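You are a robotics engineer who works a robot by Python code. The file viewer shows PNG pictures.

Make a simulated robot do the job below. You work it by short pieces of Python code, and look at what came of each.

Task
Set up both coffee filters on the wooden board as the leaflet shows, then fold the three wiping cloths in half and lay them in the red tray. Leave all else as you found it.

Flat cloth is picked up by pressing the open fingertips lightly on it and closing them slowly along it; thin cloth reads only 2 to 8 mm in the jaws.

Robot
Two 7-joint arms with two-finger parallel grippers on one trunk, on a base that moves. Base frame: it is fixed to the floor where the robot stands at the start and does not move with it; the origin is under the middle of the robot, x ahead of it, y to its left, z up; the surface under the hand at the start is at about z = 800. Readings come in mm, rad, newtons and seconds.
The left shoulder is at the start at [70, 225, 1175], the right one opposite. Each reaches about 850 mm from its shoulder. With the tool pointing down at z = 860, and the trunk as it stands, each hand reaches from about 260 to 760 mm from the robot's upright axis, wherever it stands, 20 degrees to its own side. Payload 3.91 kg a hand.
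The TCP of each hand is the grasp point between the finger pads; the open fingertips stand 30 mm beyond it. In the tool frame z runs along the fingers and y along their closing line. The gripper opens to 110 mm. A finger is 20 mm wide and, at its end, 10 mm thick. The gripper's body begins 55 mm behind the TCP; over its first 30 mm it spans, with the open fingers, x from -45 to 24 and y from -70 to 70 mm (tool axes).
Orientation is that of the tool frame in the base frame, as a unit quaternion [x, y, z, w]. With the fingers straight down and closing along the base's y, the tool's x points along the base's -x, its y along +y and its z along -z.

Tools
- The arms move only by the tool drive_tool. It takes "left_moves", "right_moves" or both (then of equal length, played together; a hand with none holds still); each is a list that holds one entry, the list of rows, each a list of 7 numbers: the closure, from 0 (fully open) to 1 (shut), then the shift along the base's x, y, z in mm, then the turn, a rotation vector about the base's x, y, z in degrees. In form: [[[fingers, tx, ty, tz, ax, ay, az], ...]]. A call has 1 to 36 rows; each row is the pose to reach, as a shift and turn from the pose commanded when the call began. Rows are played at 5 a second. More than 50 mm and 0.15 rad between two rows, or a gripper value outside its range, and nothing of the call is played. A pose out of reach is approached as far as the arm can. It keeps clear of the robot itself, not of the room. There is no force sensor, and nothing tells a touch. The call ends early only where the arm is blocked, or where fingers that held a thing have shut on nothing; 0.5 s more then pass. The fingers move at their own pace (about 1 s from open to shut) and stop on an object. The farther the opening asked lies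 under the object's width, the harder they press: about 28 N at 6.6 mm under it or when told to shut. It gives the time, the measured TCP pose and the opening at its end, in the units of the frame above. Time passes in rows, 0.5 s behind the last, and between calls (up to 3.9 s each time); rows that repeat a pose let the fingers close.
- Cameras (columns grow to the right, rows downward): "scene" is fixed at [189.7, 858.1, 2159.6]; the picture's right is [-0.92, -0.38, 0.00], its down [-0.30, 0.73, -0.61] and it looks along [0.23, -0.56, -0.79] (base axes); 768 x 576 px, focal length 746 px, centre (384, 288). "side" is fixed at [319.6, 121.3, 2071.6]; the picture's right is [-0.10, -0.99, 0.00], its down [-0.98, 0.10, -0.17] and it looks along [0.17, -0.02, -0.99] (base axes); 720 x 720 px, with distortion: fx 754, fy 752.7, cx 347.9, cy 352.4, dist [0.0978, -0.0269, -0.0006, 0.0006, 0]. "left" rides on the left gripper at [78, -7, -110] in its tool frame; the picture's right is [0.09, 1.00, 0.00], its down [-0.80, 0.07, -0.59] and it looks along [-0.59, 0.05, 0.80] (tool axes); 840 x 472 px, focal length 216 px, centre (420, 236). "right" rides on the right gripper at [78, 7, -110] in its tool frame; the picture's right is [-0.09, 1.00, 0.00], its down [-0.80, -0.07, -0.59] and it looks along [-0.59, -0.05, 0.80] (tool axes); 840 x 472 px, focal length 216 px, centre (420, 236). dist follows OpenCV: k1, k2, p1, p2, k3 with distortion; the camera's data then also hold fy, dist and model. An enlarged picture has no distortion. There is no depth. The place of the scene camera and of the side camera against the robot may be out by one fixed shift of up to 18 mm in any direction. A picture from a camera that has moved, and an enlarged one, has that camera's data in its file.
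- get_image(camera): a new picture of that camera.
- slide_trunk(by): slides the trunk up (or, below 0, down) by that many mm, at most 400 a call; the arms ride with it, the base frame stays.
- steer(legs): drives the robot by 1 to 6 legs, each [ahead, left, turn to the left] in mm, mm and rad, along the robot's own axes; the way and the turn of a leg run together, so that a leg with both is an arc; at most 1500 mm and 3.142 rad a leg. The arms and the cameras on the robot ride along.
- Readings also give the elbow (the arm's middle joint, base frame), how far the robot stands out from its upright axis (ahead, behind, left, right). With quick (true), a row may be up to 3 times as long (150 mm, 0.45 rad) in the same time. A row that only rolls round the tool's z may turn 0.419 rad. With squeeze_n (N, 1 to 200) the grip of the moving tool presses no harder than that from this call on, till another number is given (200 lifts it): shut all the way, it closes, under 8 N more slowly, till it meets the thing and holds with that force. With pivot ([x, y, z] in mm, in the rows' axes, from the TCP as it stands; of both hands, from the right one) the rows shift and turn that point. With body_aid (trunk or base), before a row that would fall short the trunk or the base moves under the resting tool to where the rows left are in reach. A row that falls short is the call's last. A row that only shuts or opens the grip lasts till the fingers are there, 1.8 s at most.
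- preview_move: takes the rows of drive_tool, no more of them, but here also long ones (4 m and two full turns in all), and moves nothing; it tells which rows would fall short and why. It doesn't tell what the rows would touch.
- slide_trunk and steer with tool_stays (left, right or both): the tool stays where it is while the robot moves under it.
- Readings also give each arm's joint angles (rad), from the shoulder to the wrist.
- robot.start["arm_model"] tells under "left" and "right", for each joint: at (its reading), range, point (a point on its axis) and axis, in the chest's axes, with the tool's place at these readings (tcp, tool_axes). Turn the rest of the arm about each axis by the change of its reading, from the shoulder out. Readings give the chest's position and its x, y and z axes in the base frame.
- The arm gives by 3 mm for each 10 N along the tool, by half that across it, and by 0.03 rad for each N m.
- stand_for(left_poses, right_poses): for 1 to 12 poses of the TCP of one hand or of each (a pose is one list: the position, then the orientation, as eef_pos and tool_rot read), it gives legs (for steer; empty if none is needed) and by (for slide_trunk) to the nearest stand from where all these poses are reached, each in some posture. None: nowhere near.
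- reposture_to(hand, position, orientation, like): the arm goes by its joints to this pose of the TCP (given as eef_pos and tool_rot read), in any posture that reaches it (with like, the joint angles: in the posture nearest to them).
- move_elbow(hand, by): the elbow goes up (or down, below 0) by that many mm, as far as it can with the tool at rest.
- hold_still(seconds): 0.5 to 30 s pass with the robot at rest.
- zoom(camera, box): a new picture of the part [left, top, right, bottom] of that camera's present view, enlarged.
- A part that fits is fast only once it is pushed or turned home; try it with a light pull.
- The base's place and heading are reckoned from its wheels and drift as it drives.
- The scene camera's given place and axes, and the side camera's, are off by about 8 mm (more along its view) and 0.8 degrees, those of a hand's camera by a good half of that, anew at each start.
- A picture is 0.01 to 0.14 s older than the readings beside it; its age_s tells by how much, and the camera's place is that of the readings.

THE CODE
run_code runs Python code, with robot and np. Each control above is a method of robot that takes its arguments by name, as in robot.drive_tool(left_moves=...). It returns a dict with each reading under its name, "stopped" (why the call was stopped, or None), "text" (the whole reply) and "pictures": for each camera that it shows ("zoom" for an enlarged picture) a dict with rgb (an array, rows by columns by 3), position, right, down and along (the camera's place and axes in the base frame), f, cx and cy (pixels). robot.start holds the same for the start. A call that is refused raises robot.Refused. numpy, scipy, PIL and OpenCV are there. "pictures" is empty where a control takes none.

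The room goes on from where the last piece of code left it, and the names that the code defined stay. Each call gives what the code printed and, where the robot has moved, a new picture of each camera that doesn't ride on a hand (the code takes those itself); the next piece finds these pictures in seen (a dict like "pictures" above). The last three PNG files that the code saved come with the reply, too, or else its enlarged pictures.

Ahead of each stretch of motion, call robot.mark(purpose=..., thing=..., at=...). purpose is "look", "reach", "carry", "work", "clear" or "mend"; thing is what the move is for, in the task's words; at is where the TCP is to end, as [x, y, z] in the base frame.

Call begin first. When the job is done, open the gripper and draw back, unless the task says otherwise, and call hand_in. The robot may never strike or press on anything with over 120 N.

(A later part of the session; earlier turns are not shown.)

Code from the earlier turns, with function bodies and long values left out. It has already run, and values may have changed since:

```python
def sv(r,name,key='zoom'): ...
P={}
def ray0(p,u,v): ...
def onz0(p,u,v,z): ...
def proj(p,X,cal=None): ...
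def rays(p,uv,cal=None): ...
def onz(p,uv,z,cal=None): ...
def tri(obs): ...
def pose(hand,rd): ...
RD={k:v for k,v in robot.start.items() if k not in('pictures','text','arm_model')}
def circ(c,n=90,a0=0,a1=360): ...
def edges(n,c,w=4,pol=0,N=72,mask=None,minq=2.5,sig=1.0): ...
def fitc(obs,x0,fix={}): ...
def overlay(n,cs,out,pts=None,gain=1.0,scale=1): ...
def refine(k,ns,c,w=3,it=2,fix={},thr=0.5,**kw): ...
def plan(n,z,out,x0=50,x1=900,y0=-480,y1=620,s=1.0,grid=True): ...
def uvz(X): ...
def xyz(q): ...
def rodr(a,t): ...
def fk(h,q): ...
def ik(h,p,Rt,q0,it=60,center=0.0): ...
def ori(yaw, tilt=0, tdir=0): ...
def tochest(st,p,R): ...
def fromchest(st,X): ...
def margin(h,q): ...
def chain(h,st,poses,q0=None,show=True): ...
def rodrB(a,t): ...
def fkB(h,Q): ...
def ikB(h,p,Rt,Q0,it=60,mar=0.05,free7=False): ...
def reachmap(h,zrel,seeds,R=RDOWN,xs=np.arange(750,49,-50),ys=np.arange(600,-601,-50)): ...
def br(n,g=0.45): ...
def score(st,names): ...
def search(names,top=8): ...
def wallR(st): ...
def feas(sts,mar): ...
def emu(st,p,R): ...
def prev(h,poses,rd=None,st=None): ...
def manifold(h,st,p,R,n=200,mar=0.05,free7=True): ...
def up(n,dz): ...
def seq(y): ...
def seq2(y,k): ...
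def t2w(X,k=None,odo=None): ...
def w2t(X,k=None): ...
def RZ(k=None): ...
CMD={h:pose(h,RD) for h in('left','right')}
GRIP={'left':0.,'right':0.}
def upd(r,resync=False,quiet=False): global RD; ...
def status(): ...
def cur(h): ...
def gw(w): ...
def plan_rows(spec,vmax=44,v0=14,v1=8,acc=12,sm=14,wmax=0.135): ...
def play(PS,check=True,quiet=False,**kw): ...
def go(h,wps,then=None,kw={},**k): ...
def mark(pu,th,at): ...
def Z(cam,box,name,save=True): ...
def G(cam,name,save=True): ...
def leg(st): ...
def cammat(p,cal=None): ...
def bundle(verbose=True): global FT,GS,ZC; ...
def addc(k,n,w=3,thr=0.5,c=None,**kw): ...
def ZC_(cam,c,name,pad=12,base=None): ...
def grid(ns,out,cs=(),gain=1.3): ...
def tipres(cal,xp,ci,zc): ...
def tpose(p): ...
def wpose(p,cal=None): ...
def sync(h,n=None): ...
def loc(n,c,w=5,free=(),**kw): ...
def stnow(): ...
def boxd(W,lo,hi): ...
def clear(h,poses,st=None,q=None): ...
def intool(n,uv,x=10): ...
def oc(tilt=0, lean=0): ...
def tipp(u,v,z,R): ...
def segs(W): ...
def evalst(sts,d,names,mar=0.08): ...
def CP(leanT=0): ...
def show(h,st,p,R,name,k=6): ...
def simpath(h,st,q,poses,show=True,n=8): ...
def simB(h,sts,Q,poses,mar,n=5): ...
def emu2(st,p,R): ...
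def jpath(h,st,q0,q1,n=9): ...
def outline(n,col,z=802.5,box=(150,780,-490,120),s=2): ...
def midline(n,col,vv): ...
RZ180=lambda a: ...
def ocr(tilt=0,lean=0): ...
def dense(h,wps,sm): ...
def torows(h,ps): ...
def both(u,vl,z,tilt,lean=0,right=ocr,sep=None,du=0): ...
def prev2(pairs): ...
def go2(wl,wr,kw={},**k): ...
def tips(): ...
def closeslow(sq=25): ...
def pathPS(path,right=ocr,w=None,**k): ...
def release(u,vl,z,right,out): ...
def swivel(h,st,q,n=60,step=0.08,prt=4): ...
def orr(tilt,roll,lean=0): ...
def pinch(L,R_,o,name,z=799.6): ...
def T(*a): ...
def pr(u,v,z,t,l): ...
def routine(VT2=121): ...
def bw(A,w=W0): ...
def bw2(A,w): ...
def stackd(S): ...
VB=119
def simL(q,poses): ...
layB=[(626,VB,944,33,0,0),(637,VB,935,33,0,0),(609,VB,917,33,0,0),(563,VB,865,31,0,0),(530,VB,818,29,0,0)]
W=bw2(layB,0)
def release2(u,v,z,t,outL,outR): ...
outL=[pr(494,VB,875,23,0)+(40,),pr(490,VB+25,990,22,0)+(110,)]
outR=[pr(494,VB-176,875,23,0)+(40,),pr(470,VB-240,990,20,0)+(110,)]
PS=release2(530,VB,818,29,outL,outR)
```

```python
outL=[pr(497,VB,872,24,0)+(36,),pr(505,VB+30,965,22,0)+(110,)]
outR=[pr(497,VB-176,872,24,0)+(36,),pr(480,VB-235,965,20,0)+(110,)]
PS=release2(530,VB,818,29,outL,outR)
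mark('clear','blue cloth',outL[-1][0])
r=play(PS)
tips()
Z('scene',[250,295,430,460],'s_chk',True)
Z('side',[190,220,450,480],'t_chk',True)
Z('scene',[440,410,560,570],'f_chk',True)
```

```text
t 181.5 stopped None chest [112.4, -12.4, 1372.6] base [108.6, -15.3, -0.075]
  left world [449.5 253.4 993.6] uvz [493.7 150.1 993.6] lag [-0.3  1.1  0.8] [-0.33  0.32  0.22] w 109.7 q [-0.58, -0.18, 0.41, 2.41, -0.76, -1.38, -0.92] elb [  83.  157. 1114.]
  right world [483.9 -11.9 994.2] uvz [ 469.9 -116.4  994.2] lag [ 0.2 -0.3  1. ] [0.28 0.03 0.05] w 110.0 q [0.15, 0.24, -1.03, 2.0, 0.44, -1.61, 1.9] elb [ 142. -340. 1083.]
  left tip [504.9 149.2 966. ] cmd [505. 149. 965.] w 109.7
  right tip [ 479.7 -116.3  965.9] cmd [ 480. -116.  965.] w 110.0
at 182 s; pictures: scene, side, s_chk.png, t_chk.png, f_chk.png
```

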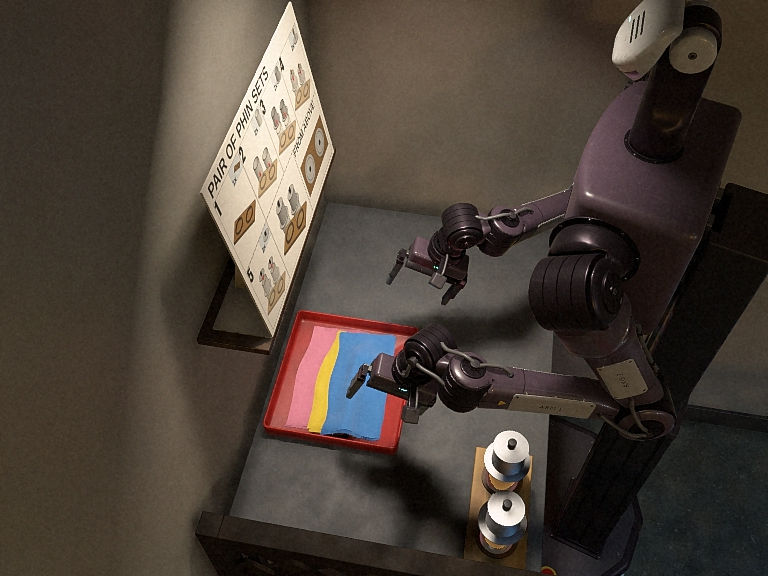

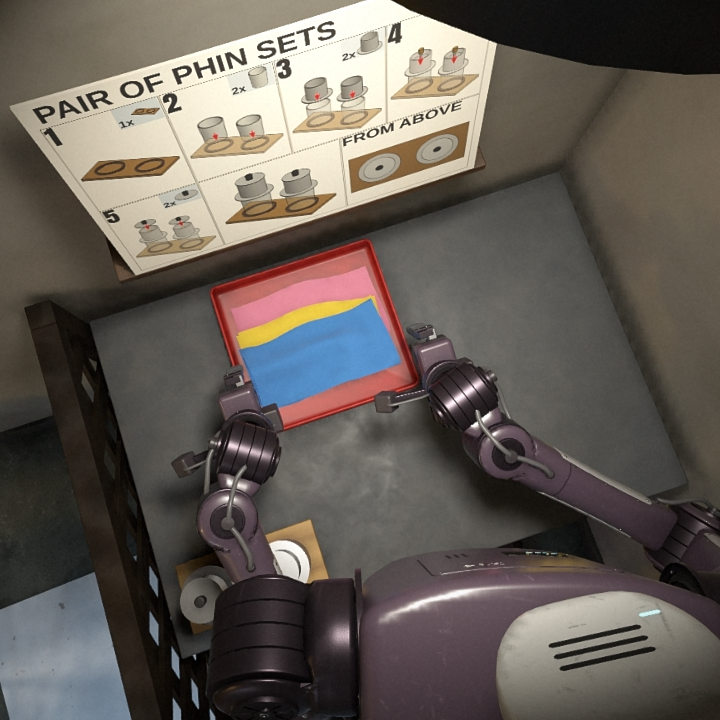

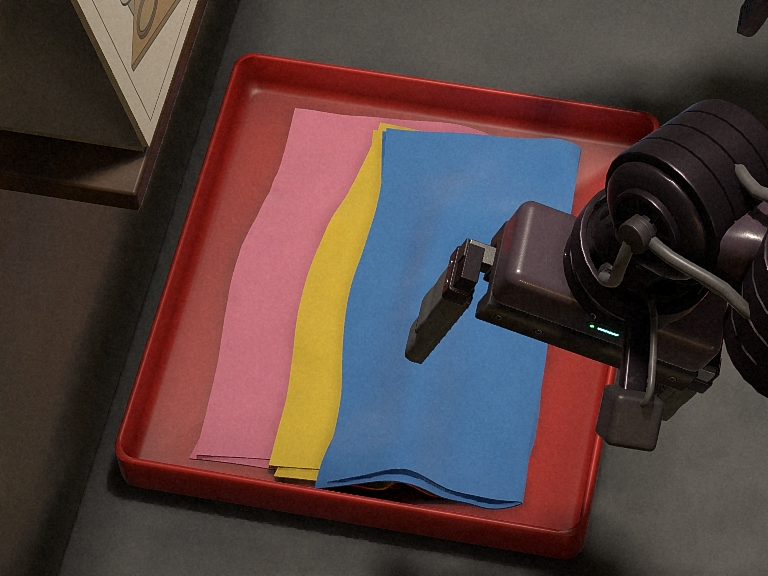

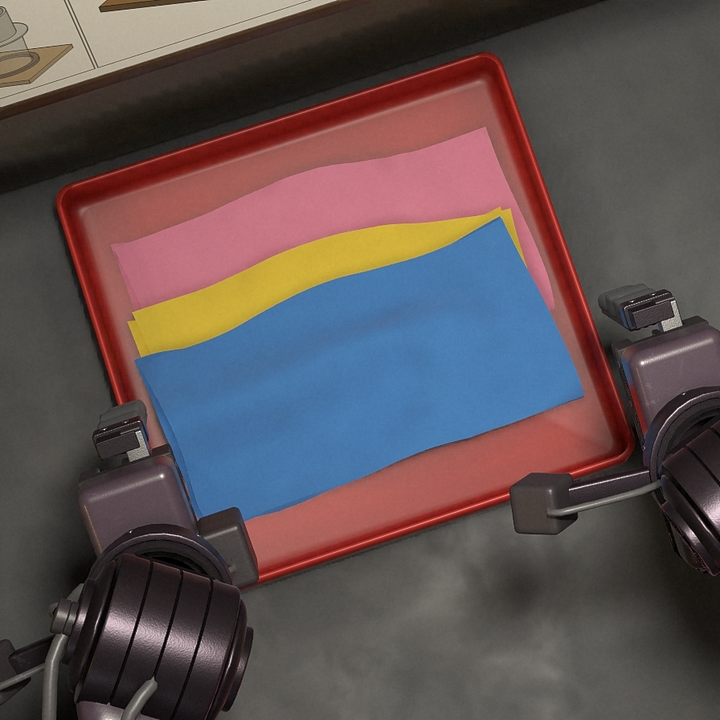

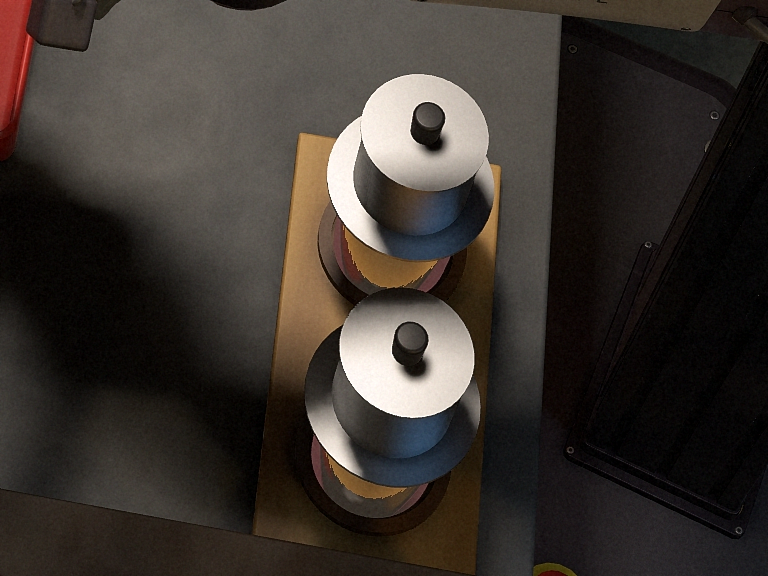

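```python
from PIL import Image
Z('side',[0,0,500,300],'leaf',True)
G('scene','sc_end',False); G('side','sd_end',False)
a=robot.start['pictures']['scene']['rgb']; b=P['sc_end']['rgb']
c=robot.start['pictures']['side']['rgb']; d=P['sd_end']['rgb']
Image.fromarray(np.hstack([a,b]).astype(np.uint8)).save('cmp_scene.png')
Image.fromarray(np.hstack([c,d]).astype(np.uint8)).save('cmp_side.png')
for p in ((428,114),(411,335)):
    print('knob top',np.round(uvz(onz(P['f_chk'],p,968.0)),1))
for nm,pts in (('blue',[(135,359),(499,217),(584,396)]),('yel',[(128,322),(133,312),(501,208),(511,210)]),('pink',[(110,243),(486,127)])):
    print(nm,[np.round(uvz(onz(P['t_chk'],p,811.0))[0][:2]).tolist() for p in pts])
```

```text
knob top [[264.6 182.8 968. ]]
knob top [[264.  294.9 968. ]]
blue [[625.0, 153.0], [638.0, -89.0], [515.0, -102.0]]
yel [[648.0, 150.0], [653.0, 145.0], [643.0, -92.0], [640.0, -98.0]]
pink [[700.0, 146.0], [696.0, -100.0]]
at 182 s; pictures: leaf.png, cmp_scene.png, cmp_side.png
```

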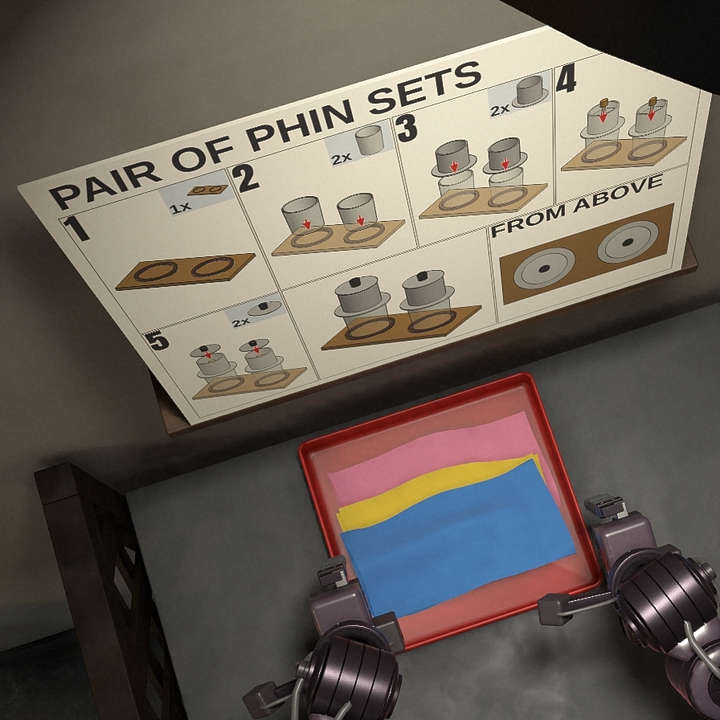

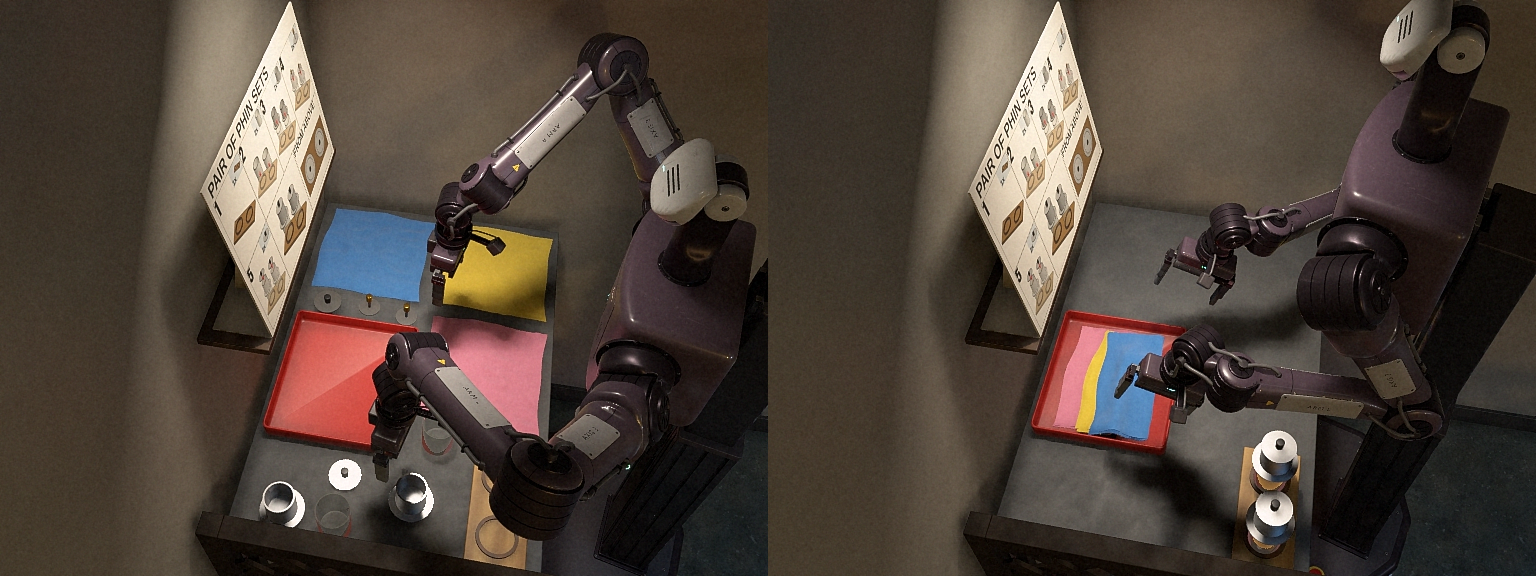

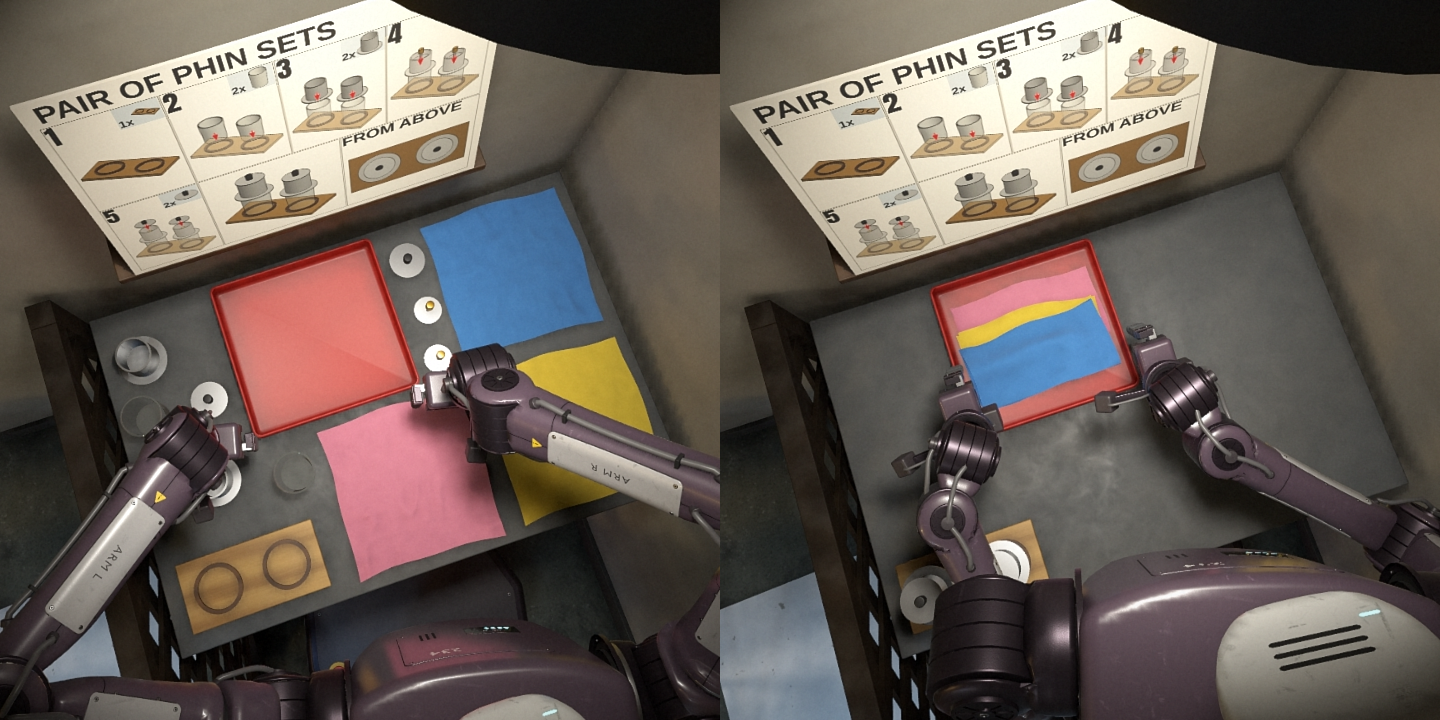

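Request:
hand_in()

```text
Handed in.
```

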